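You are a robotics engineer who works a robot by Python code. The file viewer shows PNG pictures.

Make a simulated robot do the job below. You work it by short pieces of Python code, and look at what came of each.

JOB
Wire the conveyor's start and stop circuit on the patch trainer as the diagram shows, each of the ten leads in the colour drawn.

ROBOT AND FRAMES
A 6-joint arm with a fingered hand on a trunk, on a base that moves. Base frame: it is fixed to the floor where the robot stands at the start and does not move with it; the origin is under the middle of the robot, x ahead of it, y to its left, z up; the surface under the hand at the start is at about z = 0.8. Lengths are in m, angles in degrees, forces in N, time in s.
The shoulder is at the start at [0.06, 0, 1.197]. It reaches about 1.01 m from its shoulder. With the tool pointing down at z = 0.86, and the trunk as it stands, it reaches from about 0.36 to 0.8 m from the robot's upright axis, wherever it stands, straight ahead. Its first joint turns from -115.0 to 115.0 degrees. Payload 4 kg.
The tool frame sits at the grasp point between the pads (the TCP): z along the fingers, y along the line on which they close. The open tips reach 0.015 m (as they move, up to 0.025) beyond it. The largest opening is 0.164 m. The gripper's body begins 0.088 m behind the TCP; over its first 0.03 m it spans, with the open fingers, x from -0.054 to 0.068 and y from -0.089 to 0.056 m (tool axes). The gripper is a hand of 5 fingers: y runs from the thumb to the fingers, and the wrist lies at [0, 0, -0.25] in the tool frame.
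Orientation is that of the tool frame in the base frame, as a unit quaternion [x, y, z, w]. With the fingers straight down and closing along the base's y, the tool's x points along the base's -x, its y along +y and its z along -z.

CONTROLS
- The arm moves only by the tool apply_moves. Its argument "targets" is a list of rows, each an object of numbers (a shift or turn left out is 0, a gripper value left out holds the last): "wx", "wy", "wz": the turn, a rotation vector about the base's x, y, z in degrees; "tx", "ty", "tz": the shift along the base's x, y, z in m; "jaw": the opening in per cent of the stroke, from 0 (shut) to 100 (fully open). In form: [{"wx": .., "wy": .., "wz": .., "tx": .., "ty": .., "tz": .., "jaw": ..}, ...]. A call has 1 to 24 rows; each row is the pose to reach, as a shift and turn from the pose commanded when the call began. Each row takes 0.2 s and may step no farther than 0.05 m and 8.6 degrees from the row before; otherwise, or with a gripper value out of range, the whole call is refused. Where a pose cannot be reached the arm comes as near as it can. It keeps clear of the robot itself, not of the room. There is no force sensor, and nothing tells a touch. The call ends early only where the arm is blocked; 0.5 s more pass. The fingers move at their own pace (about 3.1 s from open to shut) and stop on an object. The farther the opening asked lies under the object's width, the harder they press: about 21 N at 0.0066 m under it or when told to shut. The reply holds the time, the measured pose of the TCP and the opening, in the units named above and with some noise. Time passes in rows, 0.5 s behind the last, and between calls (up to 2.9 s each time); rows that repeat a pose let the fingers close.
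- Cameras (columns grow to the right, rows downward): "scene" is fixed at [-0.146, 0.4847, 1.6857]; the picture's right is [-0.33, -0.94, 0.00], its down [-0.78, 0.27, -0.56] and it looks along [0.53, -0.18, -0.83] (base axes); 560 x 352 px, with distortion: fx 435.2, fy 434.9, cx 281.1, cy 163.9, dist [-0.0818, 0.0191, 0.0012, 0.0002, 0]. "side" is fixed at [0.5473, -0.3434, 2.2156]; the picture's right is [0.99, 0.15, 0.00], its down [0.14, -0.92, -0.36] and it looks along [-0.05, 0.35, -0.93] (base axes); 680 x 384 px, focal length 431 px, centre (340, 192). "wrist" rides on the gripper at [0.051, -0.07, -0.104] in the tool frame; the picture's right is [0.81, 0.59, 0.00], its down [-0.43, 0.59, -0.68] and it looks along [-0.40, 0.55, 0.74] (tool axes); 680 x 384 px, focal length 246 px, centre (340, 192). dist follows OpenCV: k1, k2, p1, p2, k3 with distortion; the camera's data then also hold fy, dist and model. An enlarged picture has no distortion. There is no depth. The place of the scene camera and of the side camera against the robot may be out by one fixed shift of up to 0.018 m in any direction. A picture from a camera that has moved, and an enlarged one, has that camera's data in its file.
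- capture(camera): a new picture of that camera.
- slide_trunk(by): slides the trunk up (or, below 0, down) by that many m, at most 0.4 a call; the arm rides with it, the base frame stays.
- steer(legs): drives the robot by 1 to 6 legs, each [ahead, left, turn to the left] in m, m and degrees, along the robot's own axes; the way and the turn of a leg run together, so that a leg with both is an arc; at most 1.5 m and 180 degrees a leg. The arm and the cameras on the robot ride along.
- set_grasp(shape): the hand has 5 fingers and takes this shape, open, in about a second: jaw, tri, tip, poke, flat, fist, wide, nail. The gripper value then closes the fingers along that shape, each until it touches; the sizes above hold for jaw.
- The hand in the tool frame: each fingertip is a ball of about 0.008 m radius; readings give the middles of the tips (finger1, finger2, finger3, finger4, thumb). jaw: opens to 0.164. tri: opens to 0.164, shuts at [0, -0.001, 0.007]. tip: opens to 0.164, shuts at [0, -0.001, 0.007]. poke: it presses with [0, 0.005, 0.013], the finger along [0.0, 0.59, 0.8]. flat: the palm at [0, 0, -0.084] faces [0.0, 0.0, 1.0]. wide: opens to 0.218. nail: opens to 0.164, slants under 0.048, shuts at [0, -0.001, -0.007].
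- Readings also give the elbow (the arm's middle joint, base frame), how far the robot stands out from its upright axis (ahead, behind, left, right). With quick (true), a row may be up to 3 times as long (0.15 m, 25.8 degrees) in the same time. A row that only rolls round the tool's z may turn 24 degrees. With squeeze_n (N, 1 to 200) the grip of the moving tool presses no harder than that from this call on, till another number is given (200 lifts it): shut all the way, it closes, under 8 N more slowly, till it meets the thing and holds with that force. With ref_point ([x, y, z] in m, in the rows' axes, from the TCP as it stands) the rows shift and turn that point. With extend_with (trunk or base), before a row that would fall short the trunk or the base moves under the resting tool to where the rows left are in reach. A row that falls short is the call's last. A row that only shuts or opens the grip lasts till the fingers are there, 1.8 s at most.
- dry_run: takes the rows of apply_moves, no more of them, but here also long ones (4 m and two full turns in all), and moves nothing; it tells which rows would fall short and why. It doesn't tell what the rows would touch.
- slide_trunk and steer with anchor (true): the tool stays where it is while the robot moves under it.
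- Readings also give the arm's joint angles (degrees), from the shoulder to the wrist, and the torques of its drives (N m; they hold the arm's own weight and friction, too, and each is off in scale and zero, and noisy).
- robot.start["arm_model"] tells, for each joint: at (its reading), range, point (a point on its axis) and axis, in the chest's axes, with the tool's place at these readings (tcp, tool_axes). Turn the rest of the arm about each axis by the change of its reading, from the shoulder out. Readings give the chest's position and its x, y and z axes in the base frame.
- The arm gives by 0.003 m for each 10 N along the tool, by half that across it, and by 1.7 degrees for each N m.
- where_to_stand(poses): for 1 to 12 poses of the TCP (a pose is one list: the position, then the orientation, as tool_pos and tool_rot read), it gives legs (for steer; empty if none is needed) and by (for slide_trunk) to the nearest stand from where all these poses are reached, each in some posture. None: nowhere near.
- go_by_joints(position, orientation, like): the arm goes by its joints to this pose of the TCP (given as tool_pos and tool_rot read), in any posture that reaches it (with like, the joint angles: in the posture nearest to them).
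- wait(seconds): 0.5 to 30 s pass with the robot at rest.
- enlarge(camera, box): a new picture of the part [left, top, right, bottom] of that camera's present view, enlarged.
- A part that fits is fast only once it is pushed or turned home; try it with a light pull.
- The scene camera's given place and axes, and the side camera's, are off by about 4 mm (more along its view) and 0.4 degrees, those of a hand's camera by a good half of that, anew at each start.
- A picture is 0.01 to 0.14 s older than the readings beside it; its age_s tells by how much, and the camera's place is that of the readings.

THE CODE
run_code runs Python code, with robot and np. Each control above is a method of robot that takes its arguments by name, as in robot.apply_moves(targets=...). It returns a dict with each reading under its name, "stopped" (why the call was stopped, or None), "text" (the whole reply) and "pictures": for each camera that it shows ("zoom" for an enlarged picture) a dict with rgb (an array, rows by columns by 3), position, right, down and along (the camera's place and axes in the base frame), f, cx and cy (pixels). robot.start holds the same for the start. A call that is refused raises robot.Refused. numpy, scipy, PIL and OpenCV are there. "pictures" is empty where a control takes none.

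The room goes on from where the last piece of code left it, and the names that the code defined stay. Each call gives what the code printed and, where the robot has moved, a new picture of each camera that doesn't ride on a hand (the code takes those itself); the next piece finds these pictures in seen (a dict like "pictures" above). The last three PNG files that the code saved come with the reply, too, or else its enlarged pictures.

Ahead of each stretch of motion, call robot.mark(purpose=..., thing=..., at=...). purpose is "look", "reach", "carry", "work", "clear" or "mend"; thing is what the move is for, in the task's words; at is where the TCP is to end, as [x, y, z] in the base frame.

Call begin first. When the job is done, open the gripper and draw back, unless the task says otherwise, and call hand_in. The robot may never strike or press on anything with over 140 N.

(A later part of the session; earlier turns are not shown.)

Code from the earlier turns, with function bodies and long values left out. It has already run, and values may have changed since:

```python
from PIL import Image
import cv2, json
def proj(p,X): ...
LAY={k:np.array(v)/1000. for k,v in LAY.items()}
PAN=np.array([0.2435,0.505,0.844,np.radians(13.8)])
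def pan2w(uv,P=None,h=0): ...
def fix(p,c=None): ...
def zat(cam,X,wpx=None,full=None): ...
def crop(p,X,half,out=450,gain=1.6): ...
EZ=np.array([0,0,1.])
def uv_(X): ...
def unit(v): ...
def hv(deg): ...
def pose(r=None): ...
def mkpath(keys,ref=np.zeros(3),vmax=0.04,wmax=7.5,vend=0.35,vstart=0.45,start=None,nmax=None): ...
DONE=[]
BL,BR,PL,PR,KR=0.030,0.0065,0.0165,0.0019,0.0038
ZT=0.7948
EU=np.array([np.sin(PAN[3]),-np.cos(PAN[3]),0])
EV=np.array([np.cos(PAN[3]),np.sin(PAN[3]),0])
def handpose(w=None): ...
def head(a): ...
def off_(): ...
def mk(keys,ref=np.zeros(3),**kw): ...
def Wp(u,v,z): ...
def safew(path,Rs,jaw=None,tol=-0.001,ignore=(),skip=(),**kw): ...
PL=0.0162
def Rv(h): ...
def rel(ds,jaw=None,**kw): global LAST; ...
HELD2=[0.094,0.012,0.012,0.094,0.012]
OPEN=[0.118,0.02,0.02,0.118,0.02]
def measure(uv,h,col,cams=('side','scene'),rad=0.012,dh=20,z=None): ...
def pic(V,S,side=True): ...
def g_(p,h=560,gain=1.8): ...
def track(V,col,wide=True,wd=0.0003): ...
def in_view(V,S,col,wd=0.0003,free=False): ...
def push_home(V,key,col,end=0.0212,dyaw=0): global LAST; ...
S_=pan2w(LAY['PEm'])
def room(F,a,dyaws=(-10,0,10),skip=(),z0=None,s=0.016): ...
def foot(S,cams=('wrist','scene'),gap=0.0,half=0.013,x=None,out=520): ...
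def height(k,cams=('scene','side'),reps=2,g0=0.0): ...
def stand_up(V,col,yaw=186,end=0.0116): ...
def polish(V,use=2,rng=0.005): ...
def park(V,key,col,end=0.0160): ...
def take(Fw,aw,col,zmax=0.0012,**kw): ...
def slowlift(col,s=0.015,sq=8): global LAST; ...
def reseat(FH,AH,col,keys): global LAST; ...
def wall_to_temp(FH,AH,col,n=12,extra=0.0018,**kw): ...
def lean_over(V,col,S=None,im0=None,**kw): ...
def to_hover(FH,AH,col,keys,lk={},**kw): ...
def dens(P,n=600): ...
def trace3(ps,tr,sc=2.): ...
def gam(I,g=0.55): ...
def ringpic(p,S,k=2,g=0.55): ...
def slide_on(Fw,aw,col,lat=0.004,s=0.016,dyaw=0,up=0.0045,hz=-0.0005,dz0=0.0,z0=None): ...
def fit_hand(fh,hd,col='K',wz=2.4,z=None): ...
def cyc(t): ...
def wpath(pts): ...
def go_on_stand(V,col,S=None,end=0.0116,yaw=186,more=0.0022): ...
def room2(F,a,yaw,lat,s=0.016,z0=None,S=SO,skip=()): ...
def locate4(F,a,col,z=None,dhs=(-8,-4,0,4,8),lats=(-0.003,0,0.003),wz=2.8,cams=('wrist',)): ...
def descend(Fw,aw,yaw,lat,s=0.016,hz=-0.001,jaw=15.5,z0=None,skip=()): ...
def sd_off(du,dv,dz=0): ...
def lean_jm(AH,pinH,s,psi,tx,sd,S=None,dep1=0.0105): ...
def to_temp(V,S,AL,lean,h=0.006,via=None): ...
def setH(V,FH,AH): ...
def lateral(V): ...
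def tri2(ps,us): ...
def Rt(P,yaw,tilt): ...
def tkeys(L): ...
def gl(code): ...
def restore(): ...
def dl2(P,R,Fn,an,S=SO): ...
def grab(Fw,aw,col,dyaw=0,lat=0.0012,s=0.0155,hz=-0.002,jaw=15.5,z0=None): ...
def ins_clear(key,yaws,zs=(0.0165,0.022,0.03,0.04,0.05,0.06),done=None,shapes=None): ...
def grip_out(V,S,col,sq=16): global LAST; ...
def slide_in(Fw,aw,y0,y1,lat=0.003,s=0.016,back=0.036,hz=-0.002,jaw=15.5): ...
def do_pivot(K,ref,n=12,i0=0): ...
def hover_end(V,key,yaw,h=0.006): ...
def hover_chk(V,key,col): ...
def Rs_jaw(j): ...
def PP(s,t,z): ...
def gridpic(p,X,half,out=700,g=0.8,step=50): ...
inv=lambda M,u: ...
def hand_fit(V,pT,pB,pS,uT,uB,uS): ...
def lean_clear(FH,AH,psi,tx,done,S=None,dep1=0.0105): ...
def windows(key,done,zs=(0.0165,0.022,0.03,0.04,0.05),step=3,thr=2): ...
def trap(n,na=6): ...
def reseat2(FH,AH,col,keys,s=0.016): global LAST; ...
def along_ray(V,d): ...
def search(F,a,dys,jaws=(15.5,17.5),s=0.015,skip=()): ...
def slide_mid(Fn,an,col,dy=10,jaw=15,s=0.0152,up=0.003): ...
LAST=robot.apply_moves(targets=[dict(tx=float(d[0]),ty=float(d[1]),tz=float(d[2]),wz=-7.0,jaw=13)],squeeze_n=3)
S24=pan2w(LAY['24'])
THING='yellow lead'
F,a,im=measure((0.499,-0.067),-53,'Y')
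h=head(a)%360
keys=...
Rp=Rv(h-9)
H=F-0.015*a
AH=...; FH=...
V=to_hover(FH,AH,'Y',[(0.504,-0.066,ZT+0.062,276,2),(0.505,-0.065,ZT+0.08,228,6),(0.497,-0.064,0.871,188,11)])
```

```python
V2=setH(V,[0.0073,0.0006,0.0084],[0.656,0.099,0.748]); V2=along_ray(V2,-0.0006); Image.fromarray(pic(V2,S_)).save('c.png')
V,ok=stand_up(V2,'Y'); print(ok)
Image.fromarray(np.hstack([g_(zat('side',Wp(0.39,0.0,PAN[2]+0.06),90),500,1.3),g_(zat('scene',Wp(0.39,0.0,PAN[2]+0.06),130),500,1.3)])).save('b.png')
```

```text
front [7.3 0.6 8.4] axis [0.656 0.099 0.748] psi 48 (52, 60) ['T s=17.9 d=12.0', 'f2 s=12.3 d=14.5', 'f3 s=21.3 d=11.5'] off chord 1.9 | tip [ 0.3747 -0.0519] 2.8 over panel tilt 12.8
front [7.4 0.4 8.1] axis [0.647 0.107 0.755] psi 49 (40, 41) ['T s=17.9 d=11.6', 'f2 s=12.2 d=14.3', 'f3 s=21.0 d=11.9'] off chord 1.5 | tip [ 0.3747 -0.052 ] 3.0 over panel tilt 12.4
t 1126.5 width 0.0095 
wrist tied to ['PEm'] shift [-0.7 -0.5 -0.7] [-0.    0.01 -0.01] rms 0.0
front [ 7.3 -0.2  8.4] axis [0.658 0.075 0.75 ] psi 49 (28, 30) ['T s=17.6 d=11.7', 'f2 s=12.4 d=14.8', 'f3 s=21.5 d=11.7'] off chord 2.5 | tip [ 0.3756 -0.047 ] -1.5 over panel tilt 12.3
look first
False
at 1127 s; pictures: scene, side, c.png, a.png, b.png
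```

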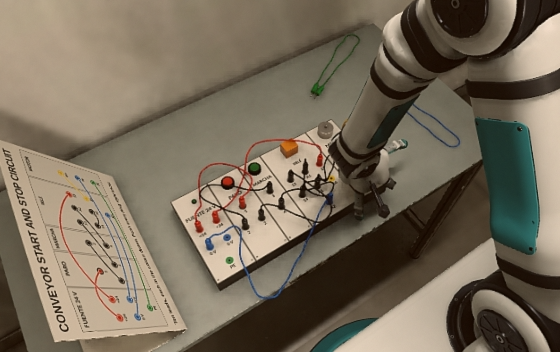

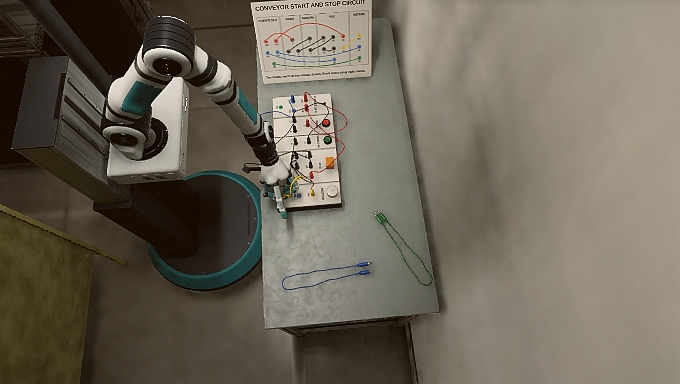

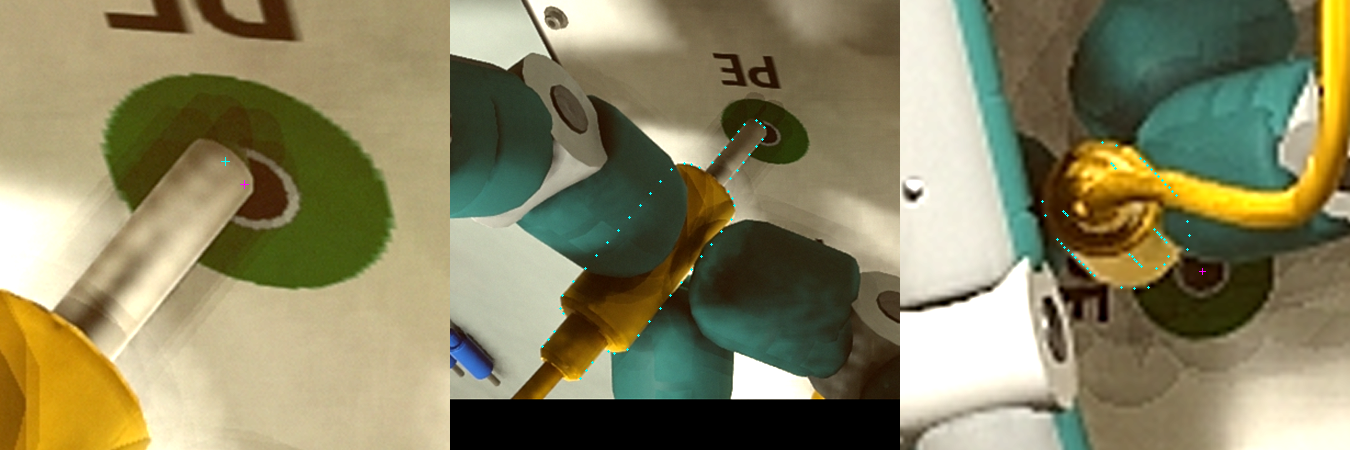

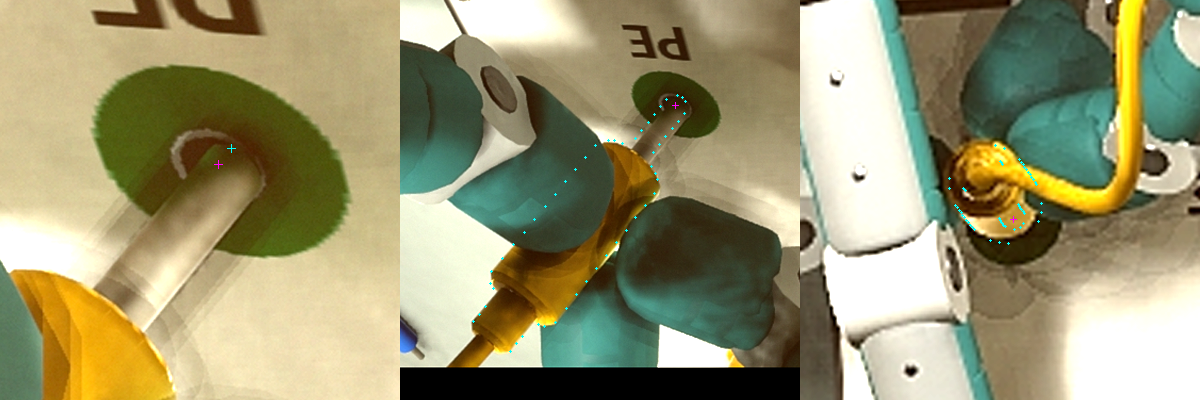

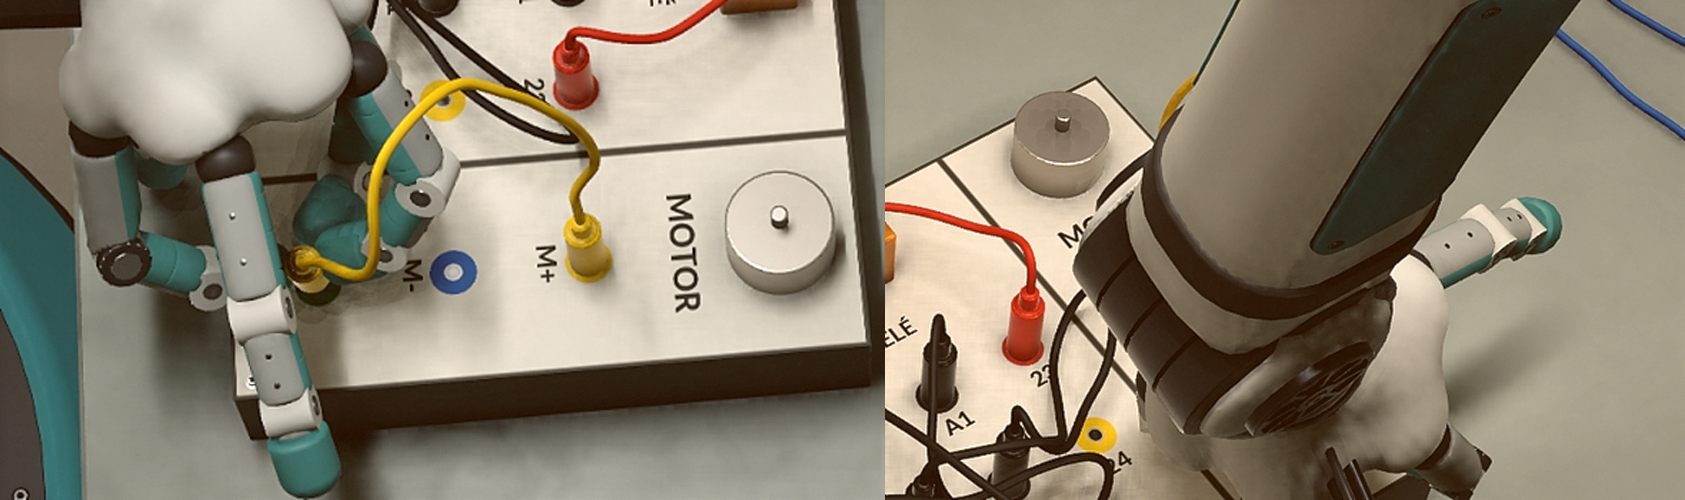

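```python
V3=track(dict(V,FH=V2['FH'],AH=V2['AH']),'Y',wide=False); Image.fromarray(pic(V3,S_)).save('a.png'); print(np.round((uv_(V3['F']+PL*V3['a'])-uv_(S_))*1000,1),LAST['joint torques'])
```

```text
wrist tied to ['PEm'] shift [-0.7 -0.5 -0.6] [-0.    0.01 -0.01] rms 0.0
front [7.2 0.6 8.5] axis [0.652 0.103 0.751] psi 49 (34, 35) ['T s=18.0 d=12.0', 'f2 s=12.3 d=14.5', 'f3 s=21.3 d=11.6'] off chord 2.4 | tip [ 0.3754 -0.0458] -1.6 over panel tilt 12.6
[-0.5  1.3 -1.6] [0.29, -17.2, -0.42, -1.59, -0.21, 0.55, 0.11]
at 1127 s; pictures: a.png
```

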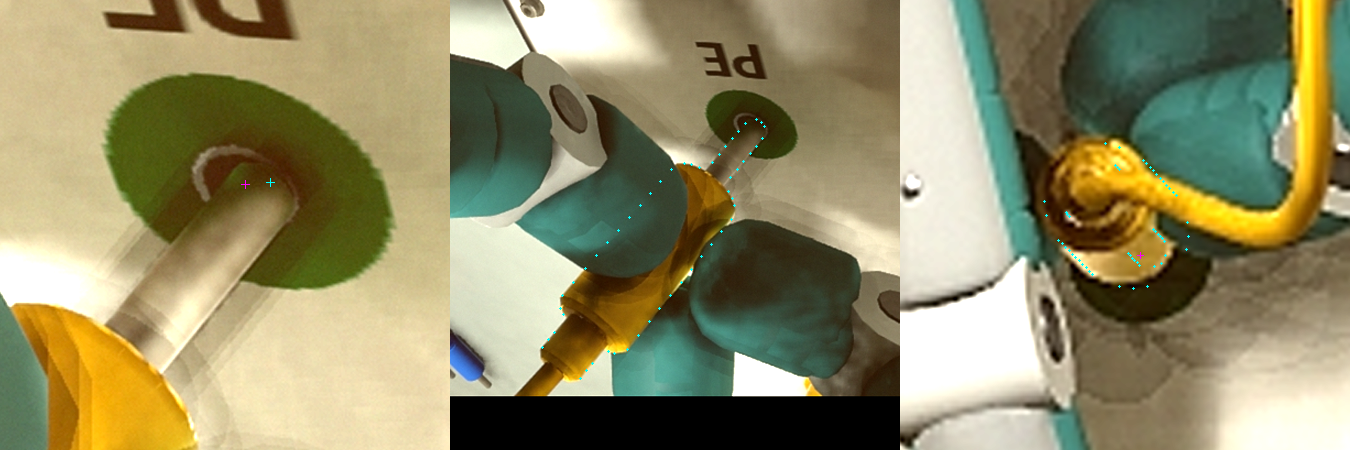

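```python
rt=unit(V3['L'][0]['right']*[1,1,0]); print(np.round([rt@EU,rt@EV],2))
V4=along_ray(V3,-0.0007); d=-0.0012*rt
rel([d+0.0002*EZ,d+0.0018*V4['a']*[0.6,0.6,1]])
V=in_view(V4,S_,'Y'); V,ok=go_on_stand(V,'Y',more=0); print(ok)
Image.fromarray(np.hstack([g_(zat('side',Wp(0.39,0.0,PAN[2]+0.06),90),500,1.3),g_(zat('scene',Wp(0.39,0.0,PAN[2]+0.06),130),500,1.3)])).save('c.png')
```

```text
[-0.95  0.33]
front [7.4 0.2 7.8] axis [0.655 0.101 0.749] psi 49 (37, 37) ['T s=17.6 d=11.5', 'f2 s=11.9 d=14.3', 'f3 s=20.9 d=11.9'] off chord 2.0 | tip [ 0.375  -0.0463] -1.1 over panel tilt 12.7
t 1127.3 width 0.0095 
wrist tied to ['PEm'] shift [-0.6  0.1 -0.8] [ 0.    0.01 -0.  ] rms 0.0
front [7.8 0.6 7.9] axis [0.673 0.112 0.731] psi 47 (32, 32) ['T s=18.0 d=11.6', 'f2 s=11.9 d=14.3', 'f3 s=21.2 d=11.8'] off chord 2.2 | tip [ 0.3756 -0.0471] -2.6 over panel tilt 14.3
t 1129.1 width 0.0083 
wrist tied to ['PEm'] shift [-0.4 -0.9 -0.2] [-0.01  0.01 -0.01] rms 0.0
front [ 3.7 -1.  10.2] axis [0.437 0.015 0.899] psi 64 (22, 23) ['T s=17.8 d=11.7', 'f2 s=17.1 d=13.8', 'f3 s=19.4 d=12.6'] off chord 1.6 | tip [ 0.3765 -0.0469] -10.2 over panel tilt 4.1
rows 9 joint margin 11 chest 0.147 step 23 min q5 17 end [ 18.  32. 127.   0.  22. -24.] {'panel': 6, 'table': 8, 'A2': 25, 'A1l': 24}
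t 1131.6 err mm [-1.7 -0.7 -2.1] deg 0.39 width 0.0252 q [18.4, 30.8, 0.0, 126.9, 0.9, 22.3, -25.7]
wrist tied to ['24'] shift [-0.7 -0.3 -0.7] [-0.01  0.02 -0.  ] rms 0.0
front [ 0.4 -0.2 16.5] axis [0.013 0.007 1.   ] psi 89 (27, 27) ['T s=24.8 d=19.7', 'f2 s=24.6 d=19.9', 'f3 s=23.7 d=21.0'] off chord -6.0 | tip [ 0.3759 -0.047 ] -9.6 over panel tilt 1.1
True
at 1132 s; pictures: scene, side, b.png, a.png, c.png
```

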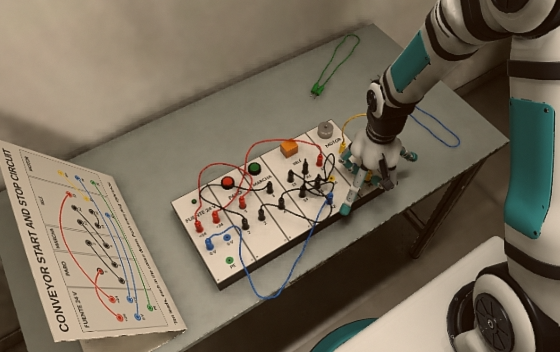

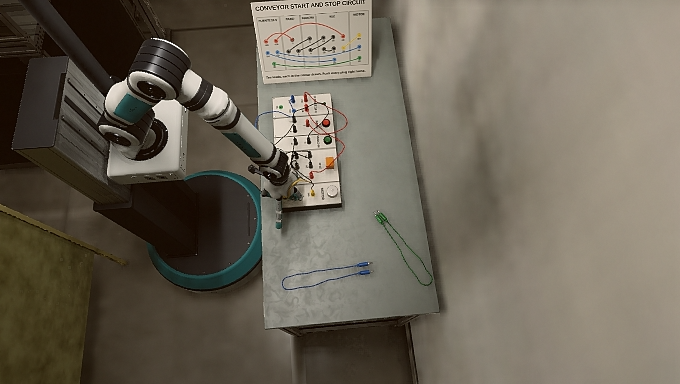

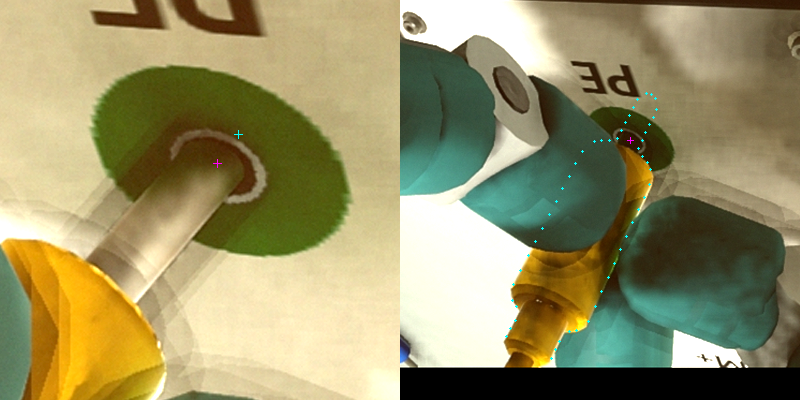

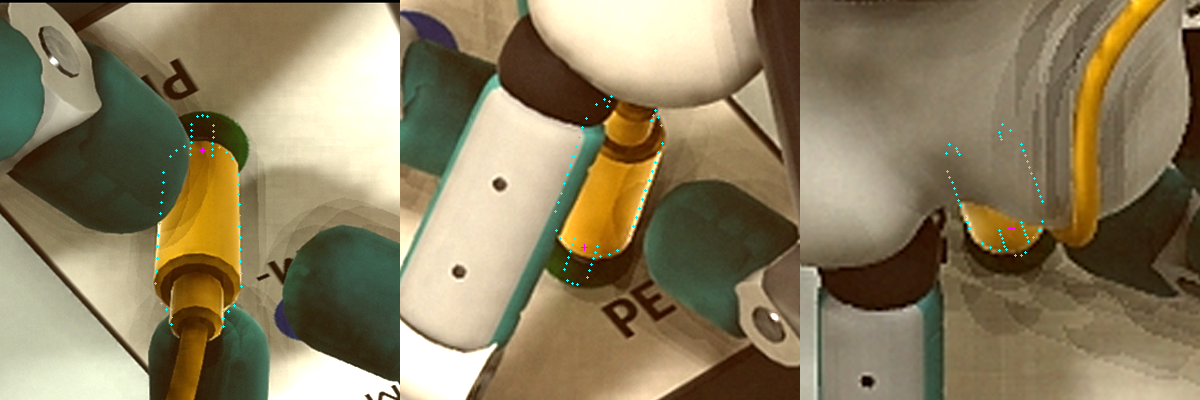

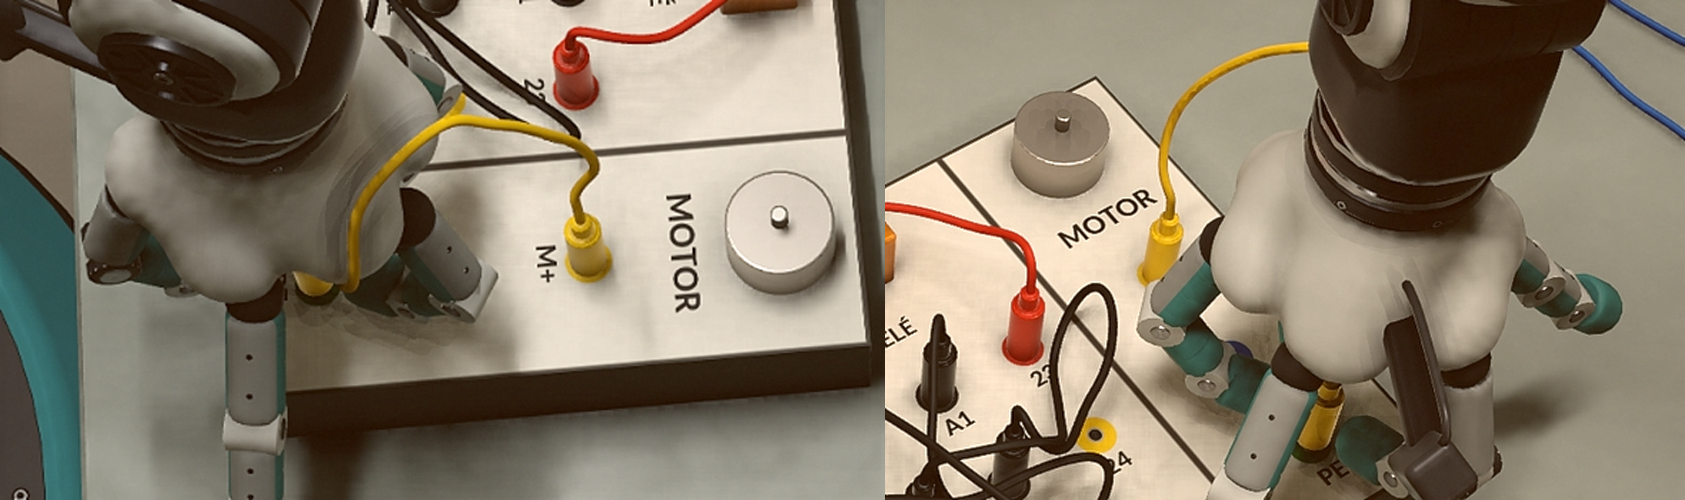

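```python
V=grip_out(V,S_,'Y')
R1=Rv(118.5); end=S24+0.0045*EZ-R1@(V['FH']+PL*V['AH']); sd=0.017*hv(-15)
keys=[(Wp(0.377,-0.047,PAN[2]+0.09),Rv(182)),(Wp(0.358,-0.03,PAN[2]+0.118),Rv(148)),(end+sd+0.058*EZ,Rv(120)),(end+sd+0.022*EZ,R1),(end+sd*0.95+0.003*EZ,R1)]
p1=mk(keys,vmax=0.04,wmax=8.4,vend=0.2); o_=off_()
p2=mkpath([(end+sd*0.5+0.001*EZ-o_,R1),(end+0.001*EZ-o_,R1)],vmax=0.007,vend=0.6,vstart=0.7,start=p1[-1])
robot.mark(purpose='carry',thing=THING+' to socket 24',at=list(map(float,end)))
def cordpics(X,name='b.png',ws=(90,130)): Image.fromarray(np.hstack([g_(zat('side',X,ws[0]),500,1.3),g_(zat('scene',X,ws[1]),500,1.3)])).save(name)
if V['q'][0]>15 and safew(p1+p2,HELD2,jaw=0):
    V=hover_chk(V,'24','Y'); cordpics(Wp(0.34,0.0,PAN[2]+0.07))
    Image.fromarray(crop(fix(zat('wrist',S24+0.02*EZ,300)),S24+0.02*EZ,0.05,700,1.8)[0]).save('c.png')
```

```text
centre [-0.4 -0.   2.7]
shut 1133.1 0.0079
t 1134.4 width 0.0072 
wrist tied to ['PEm', '24'] shift [ 0.5 -0.1 -0.5] [ 0.02 -0.01 -0.05] rms 0.2
front [ 0.6  0.7 19.5] axis [0.035 0.021 0.999] psi 88 ((29, 30), 'axial 0.0 4.3') ['T s=27.8 d=11.1', 'f2 s=27.8 d=11.0', 'f3 s=27.6 d=13.5'] off chord -3.6 | tip [ 0.3746 -0.0461] 9.3 over panel tilt 2.5
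front [ 0.6  0.7 19.6] axis [0.035 0.021 0.999] psi 88 ((28, 29), 'axial 0.0 4.3') ['T s=27.8 d=11.1', 'f2 s=27.8 d=11.0', 'f3 s=27.6 d=13.5'] off chord -3.5 | tip [ 0.3746 -0.046 ] 9.3 over panel tilt 2.6
rows 17 joint margin 19 chest 0.162 step 9 min q5 26 end [  8.  32. 122.   0.  27.  53.] {'panel': 28, '23': 12, 'A1u': 2, 'A2': 18, 'A1l': 9, '13': 5, 'M+': 27}
t 1138.1 err mm [-0.2  0.8 -1.2] deg 0.12 width 0.0072 q [8.0, 30.8, 0.0, 122.2, 0.2, 27.1, 53.1]
wrist tied to ['24', 'PEm'] shift [-1.5  0.2 -0.6] [ 0.02  0.01 -0.04] rms 0.1
front [ 0.7  0.6 19.5] axis [0.042 0.021 0.999] psi 87 ((23, 25), 'axial -0.0 4.5') ['T s=27.7 d=11.1', 'f2 s=27.6 d=11.1', 'f3 s=27.6 d=13.4'] off chord -3.5 | tip [ 0.3093 -0.002 ] 4.4 over panel tilt 2.6
tip off the hole [-1.5 -2.   4.4]
at 1138 s; pictures: scene, side, a.png, b.png, c.png
```

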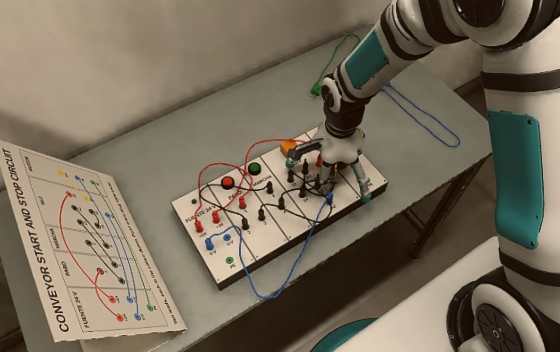

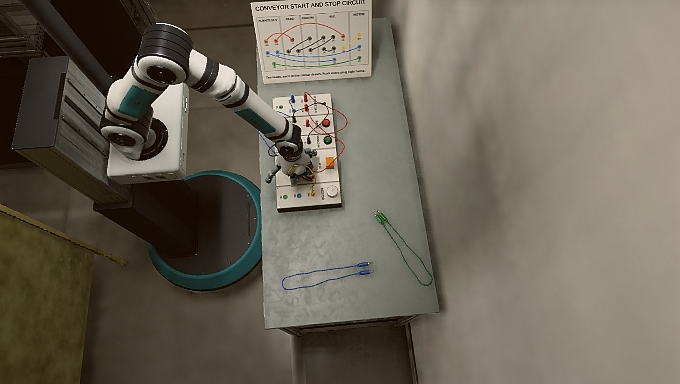

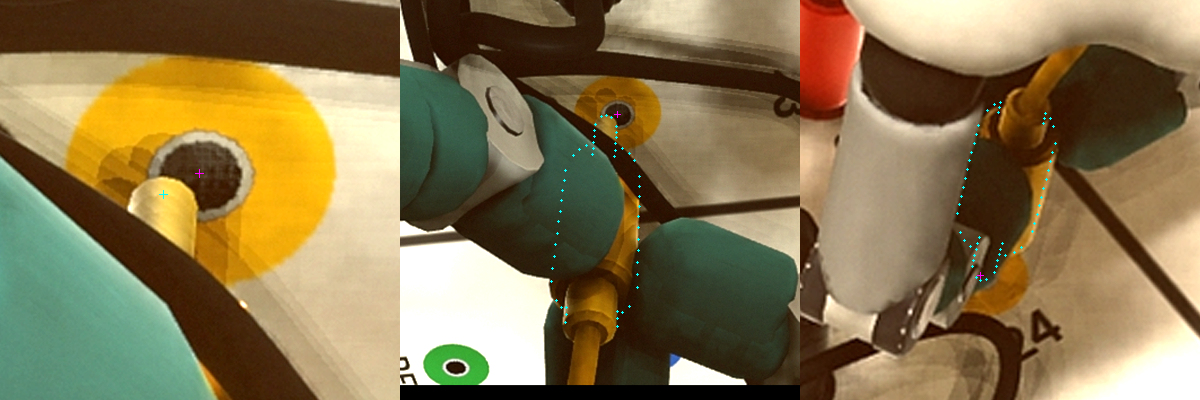

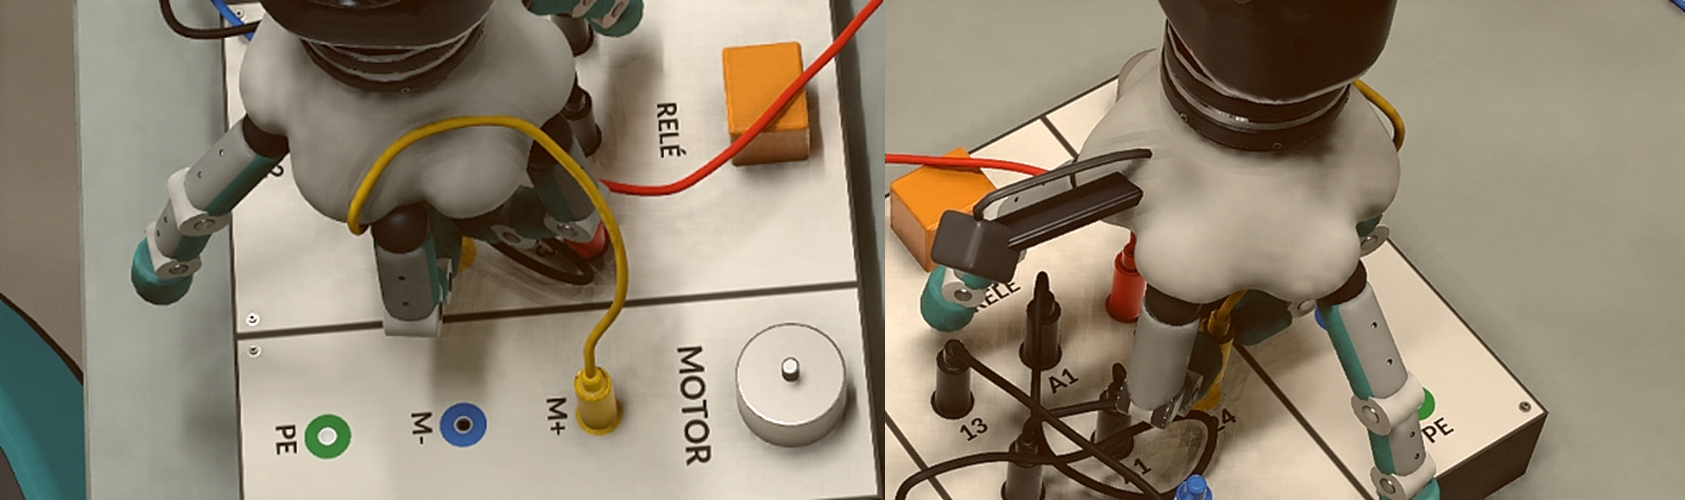

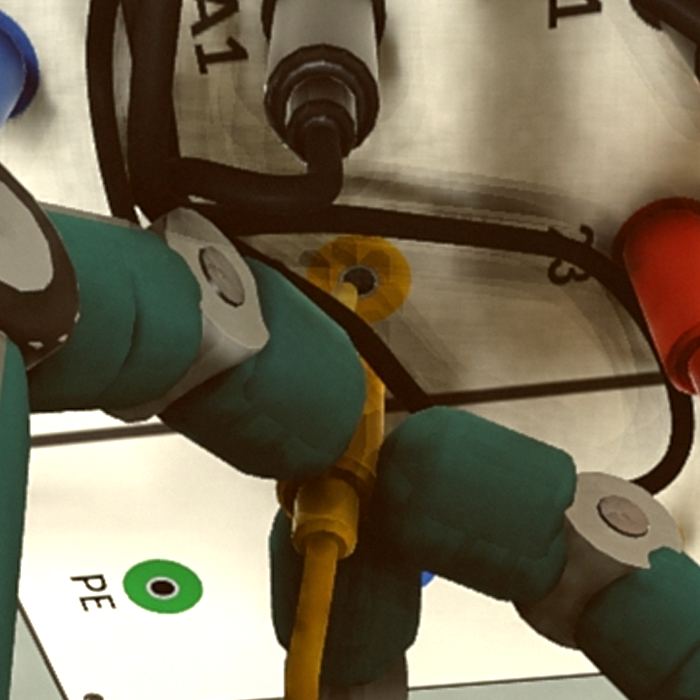

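```python
T=V['F']+PL*V['a']; z0=V['ph'][2]-(T-S24)[2]-0.0255
V=push_home(V,'24','Y',0.0255); print('arm gave %.1f mm'%((V['ph'][2]-z0)*1000)); cordpics(Wp(0.34,0.0,PAN[2]+0.07))
Image.fromarray(foot(S24,out=400)).save('c.png')
```

```text
t 1140.4 width 0.0095 
wrist tied to ['PEm'] shift [-2.7 -0.2  0.5] [-0.01  0.02 -0.02] rms 0.0
front [-0.7 -0.4 16.8] axis [-0.006 -0.008  1.   ] psi 89 (14, 15) ['T s=26.2 d=11.3', 'f2 s=26.3 d=11.9', 'f3 s=25.0 d=13.7'] off chord -3.1 | tip [ 0.3107 -0.0001] -15.9 over panel tilt 0.5
gap under the body 0.3 mm, hand over panel 17.1
[0.69, -9.65, -0.76, -0.38, -0.29, -0.78, 0.08]
arm gave 6.9 mm
at 1140 s; pictures: scene, side, a.png, b.png, c.png
```

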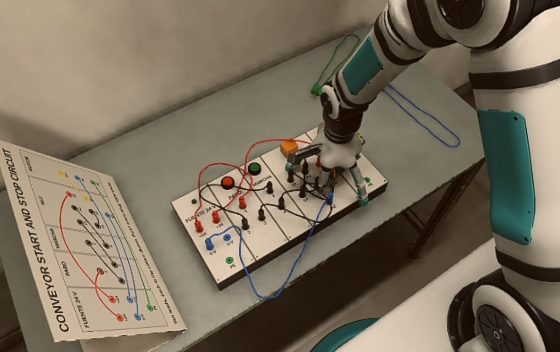

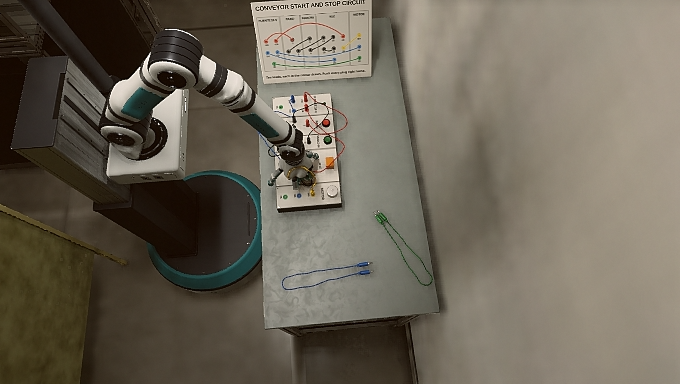

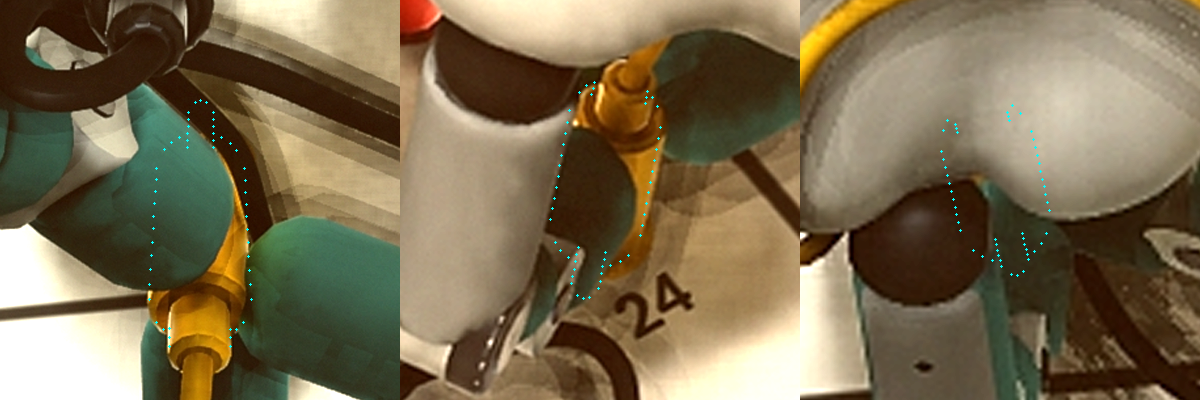

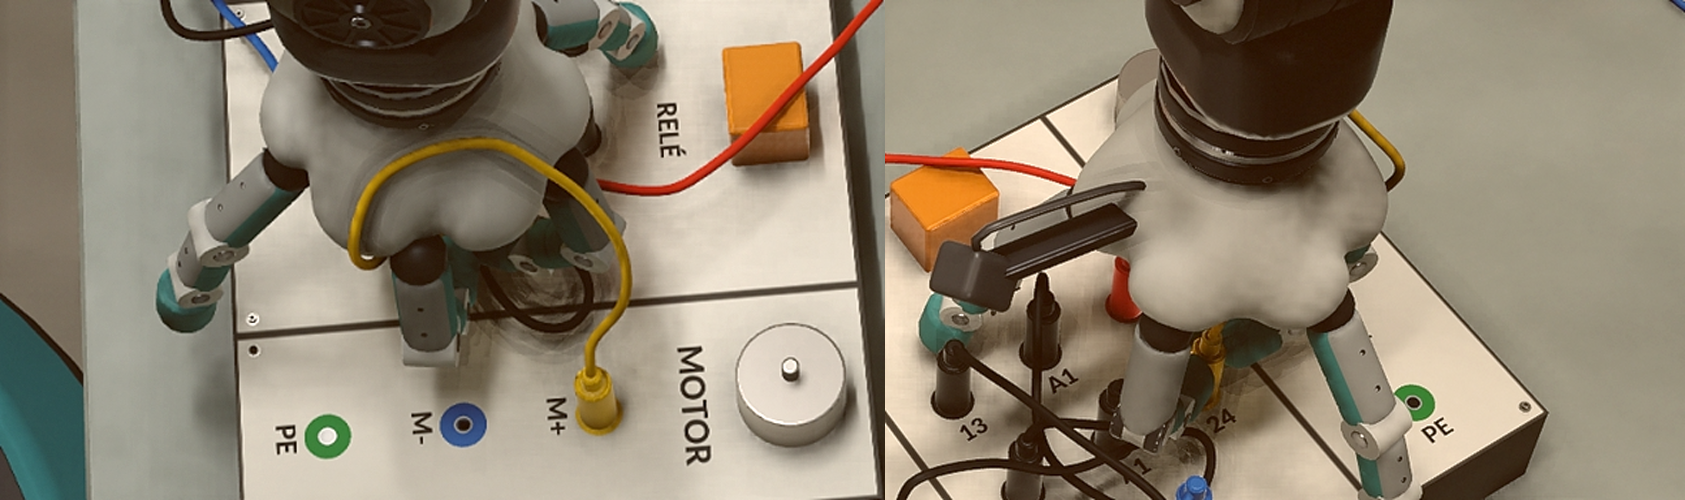

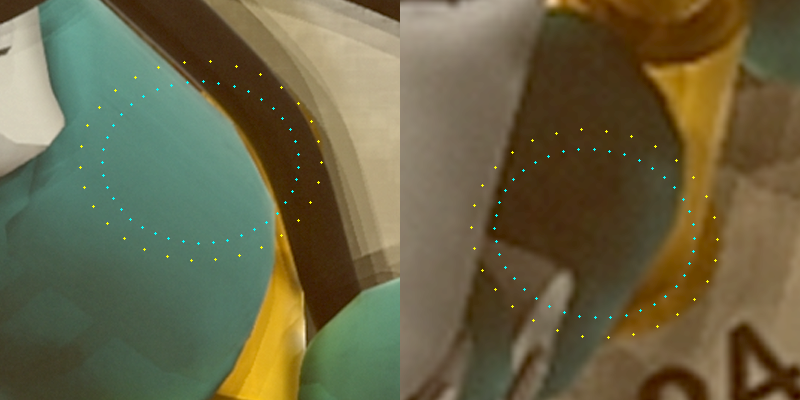

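```python
def topview(k,cam='scene',out=500,p=None,gain=1.8):
    S=pan2w(LAY[k]); p=p or fix(zat(cam,S+0.02*EZ,50)); im,M=crop(p,S+0.02*EZ,0.022,out,gain); im=np.ascontiguousarray(im); t=np.radians(np.arange(0,360,15))
    for z,r,c in ((0,0.008,(255,255,0)),(0.030,BR,(0,255,255)),(0.038,0.00375,(0,255,0))):
        for q in proj(p,S+z*EZ+r*np.c_[np.cos(t),np.sin(t),0*t]): q=M@np.r_[q,1]; cv2.circle(im,(int(round(q[0])),int(round(q[1]))),1,c,-1)
    return im
Image.fromarray(np.hstack([topview('24'),topview('A1u'),topview('A2')])).save('a.png')
```

```text
at 1140 s; pictures: a.png
```

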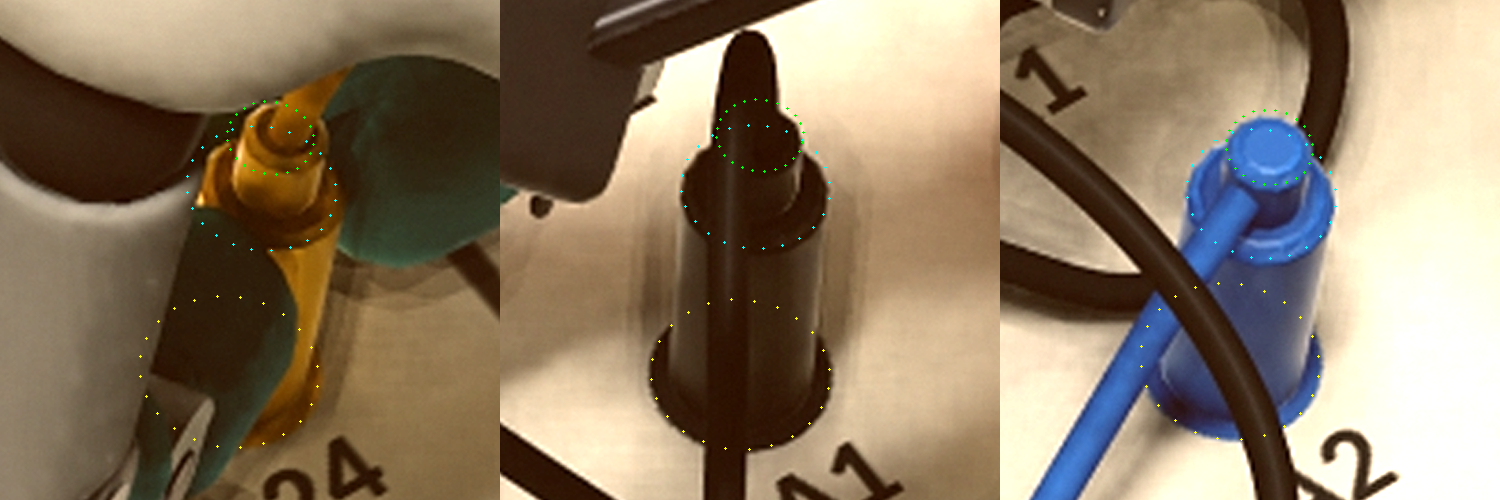

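```python
robot.mark(purpose='work',thing=THING+': push the plug home in socket 24',at=list(map(float,S24+0.015*EZ)))
i0=topview('24'); d=-0.0003*EU+0.0002*EV
rel([d-0.0015*EZ,d-0.003*EZ],jaw=0,squeeze_n=21); print(LAST['joint torques'],(handpose()[0][2]-PAN[2])*1000)
Image.fromarray(np.hstack([i0,topview('24')])).save('a.png')
```

```text
t 1141.1 width 0.0102 
[0.63, -8.75, -1.02, -1.67, -0.09, -1.4, 0.09] 17.720536957872902
at 1141 s; pictures: scene, side, a.png
```

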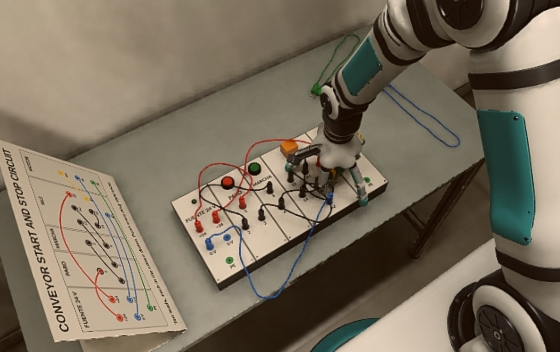

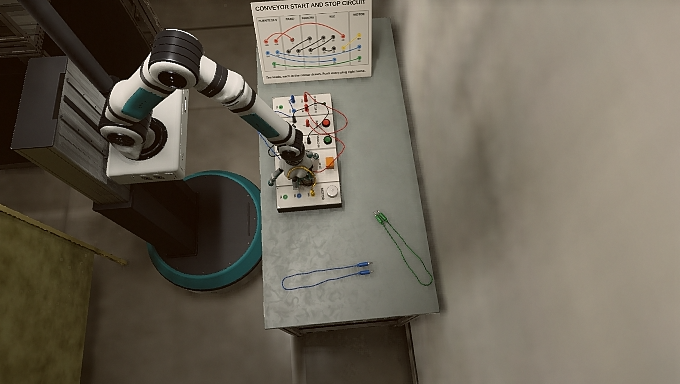

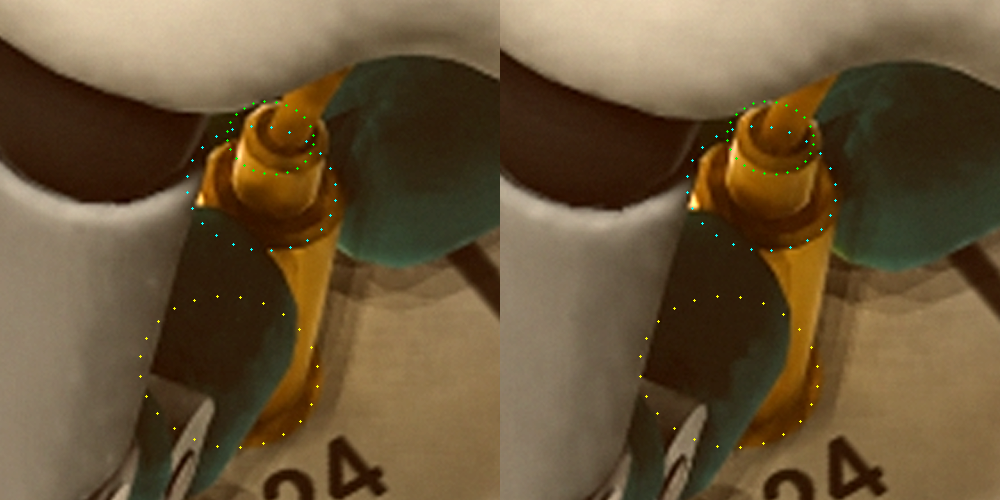

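```python
robot.mark(purpose='clear',thing=THING+' in socket 24',at=list(map(float,pose()[0]+0.1*EZ)))
LAST=robot.apply_moves(targets=[dict(tz=0.005,jaw=0),dict(tz=0.007,jaw=15),dict(tz=0.009,jaw=15),dict(tz=0.011,jaw=15),dict(tz=0.02,jaw=15),dict(tz=0.032,jaw=15)],squeeze_n=3); print(LAST['gripper_width'],(handpose()[0][2]-PAN[2])*1000)
DONE.append('24'); cordpics(Wp(0.34,0.0,PAN[2]+0.07)); Image.fromarray(np.hstack([foot(S24,out=400),topview('24',out=400)])).save('a.png')
```

```text
0.0251 39.67842724723014
at 1143 s; pictures: scene, side, b.png, a.png
```

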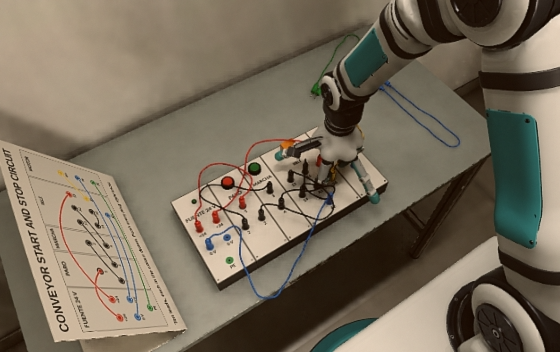

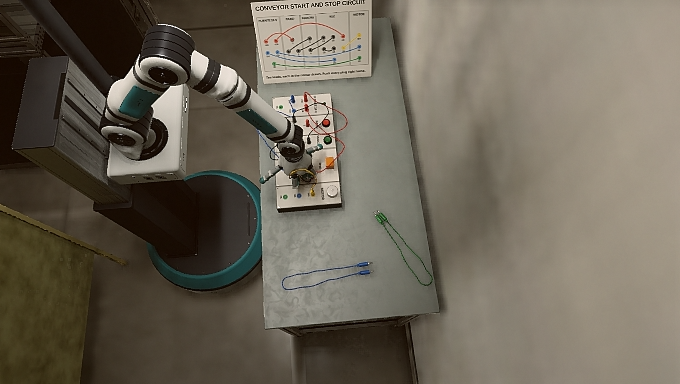

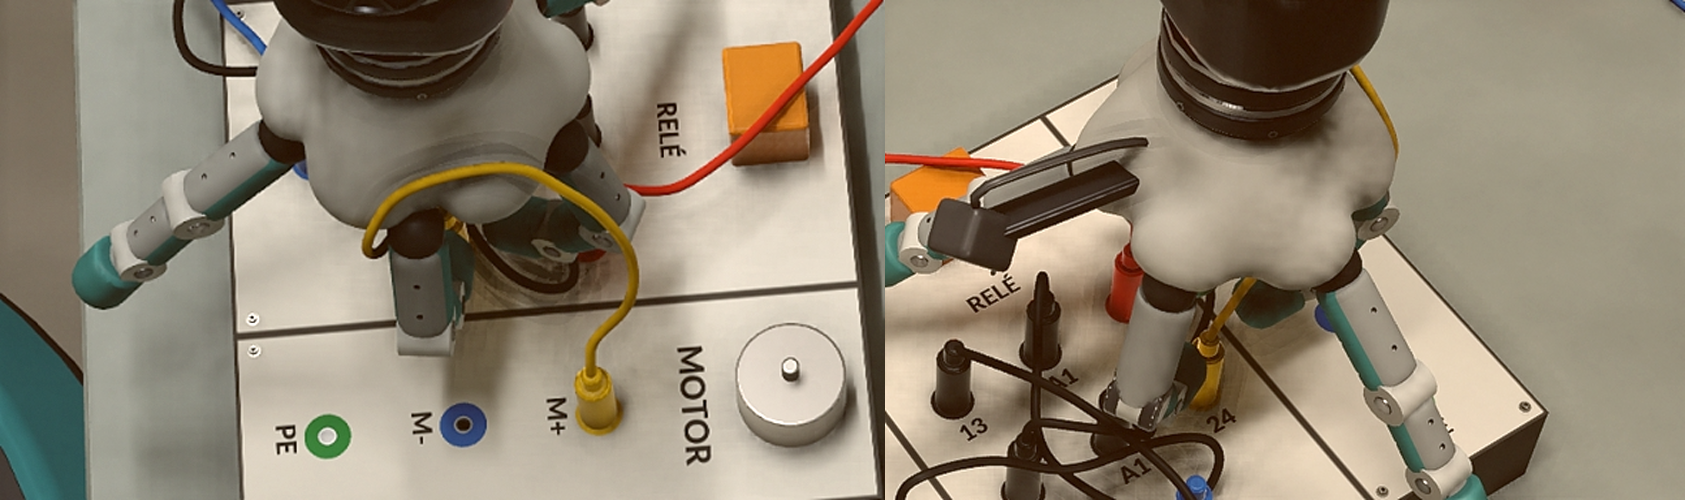

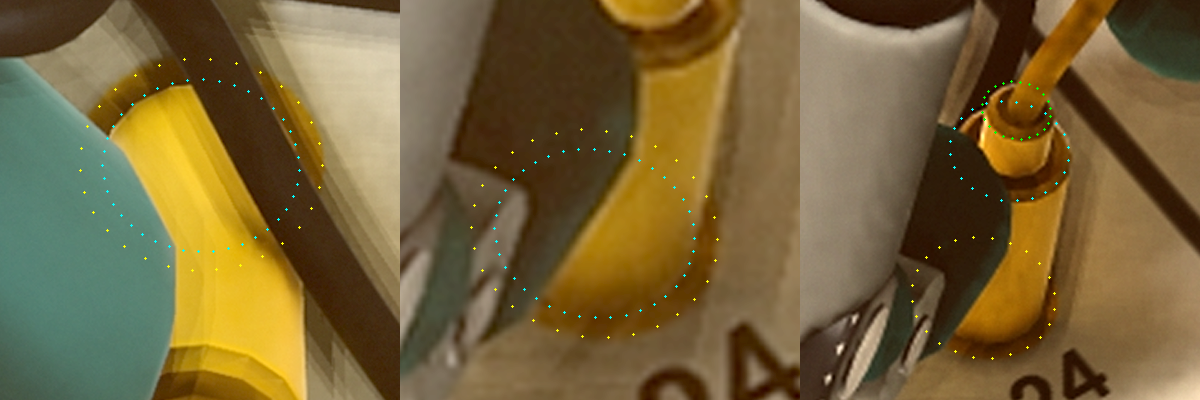

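```python
keys=[(Wp(0.3105,0.0,PAN[2]+0.058),Rv(122)),(Wp(0.309,0.0,PAN[2]+0.076),Rv(145)),(Wp(0.305,0.0,PAN[2]+0.088),Rv(178)),(Wp(0.301,0.001,PAN[2]+0.098),Rv(188))]
if safew(mk(keys,vmax=0.012,wmax=8,vend=0.5,vstart=0.6),OPEN,jaw=15.5,skip=('24',)):
    cordpics(Wp(0.34,0.0,PAN[2]+0.08)); w=robot.capture(camera='wrist')['pictures']['wrist']; Image.fromarray(gam(w['rgb'],0.8)).resize((1360,768)).save('a.png')
```

```text
rows 11 joint margin 24 chest 0.185 step 8 min q5 28 end [  7.  24. 122.   0.  34. -15.] {'23': 9, 'A2': 20, 'A1l': 7, '13': 23}
t 1145.6 err mm [-0.9 -1.3 -0.5] deg 0.48 width 0.0253 q [6.9, 22.9, 0.0, 123.0, 0.7, 34.2, -15.6]
at 1146 s; pictures: scene, side, b.png, a.png
```

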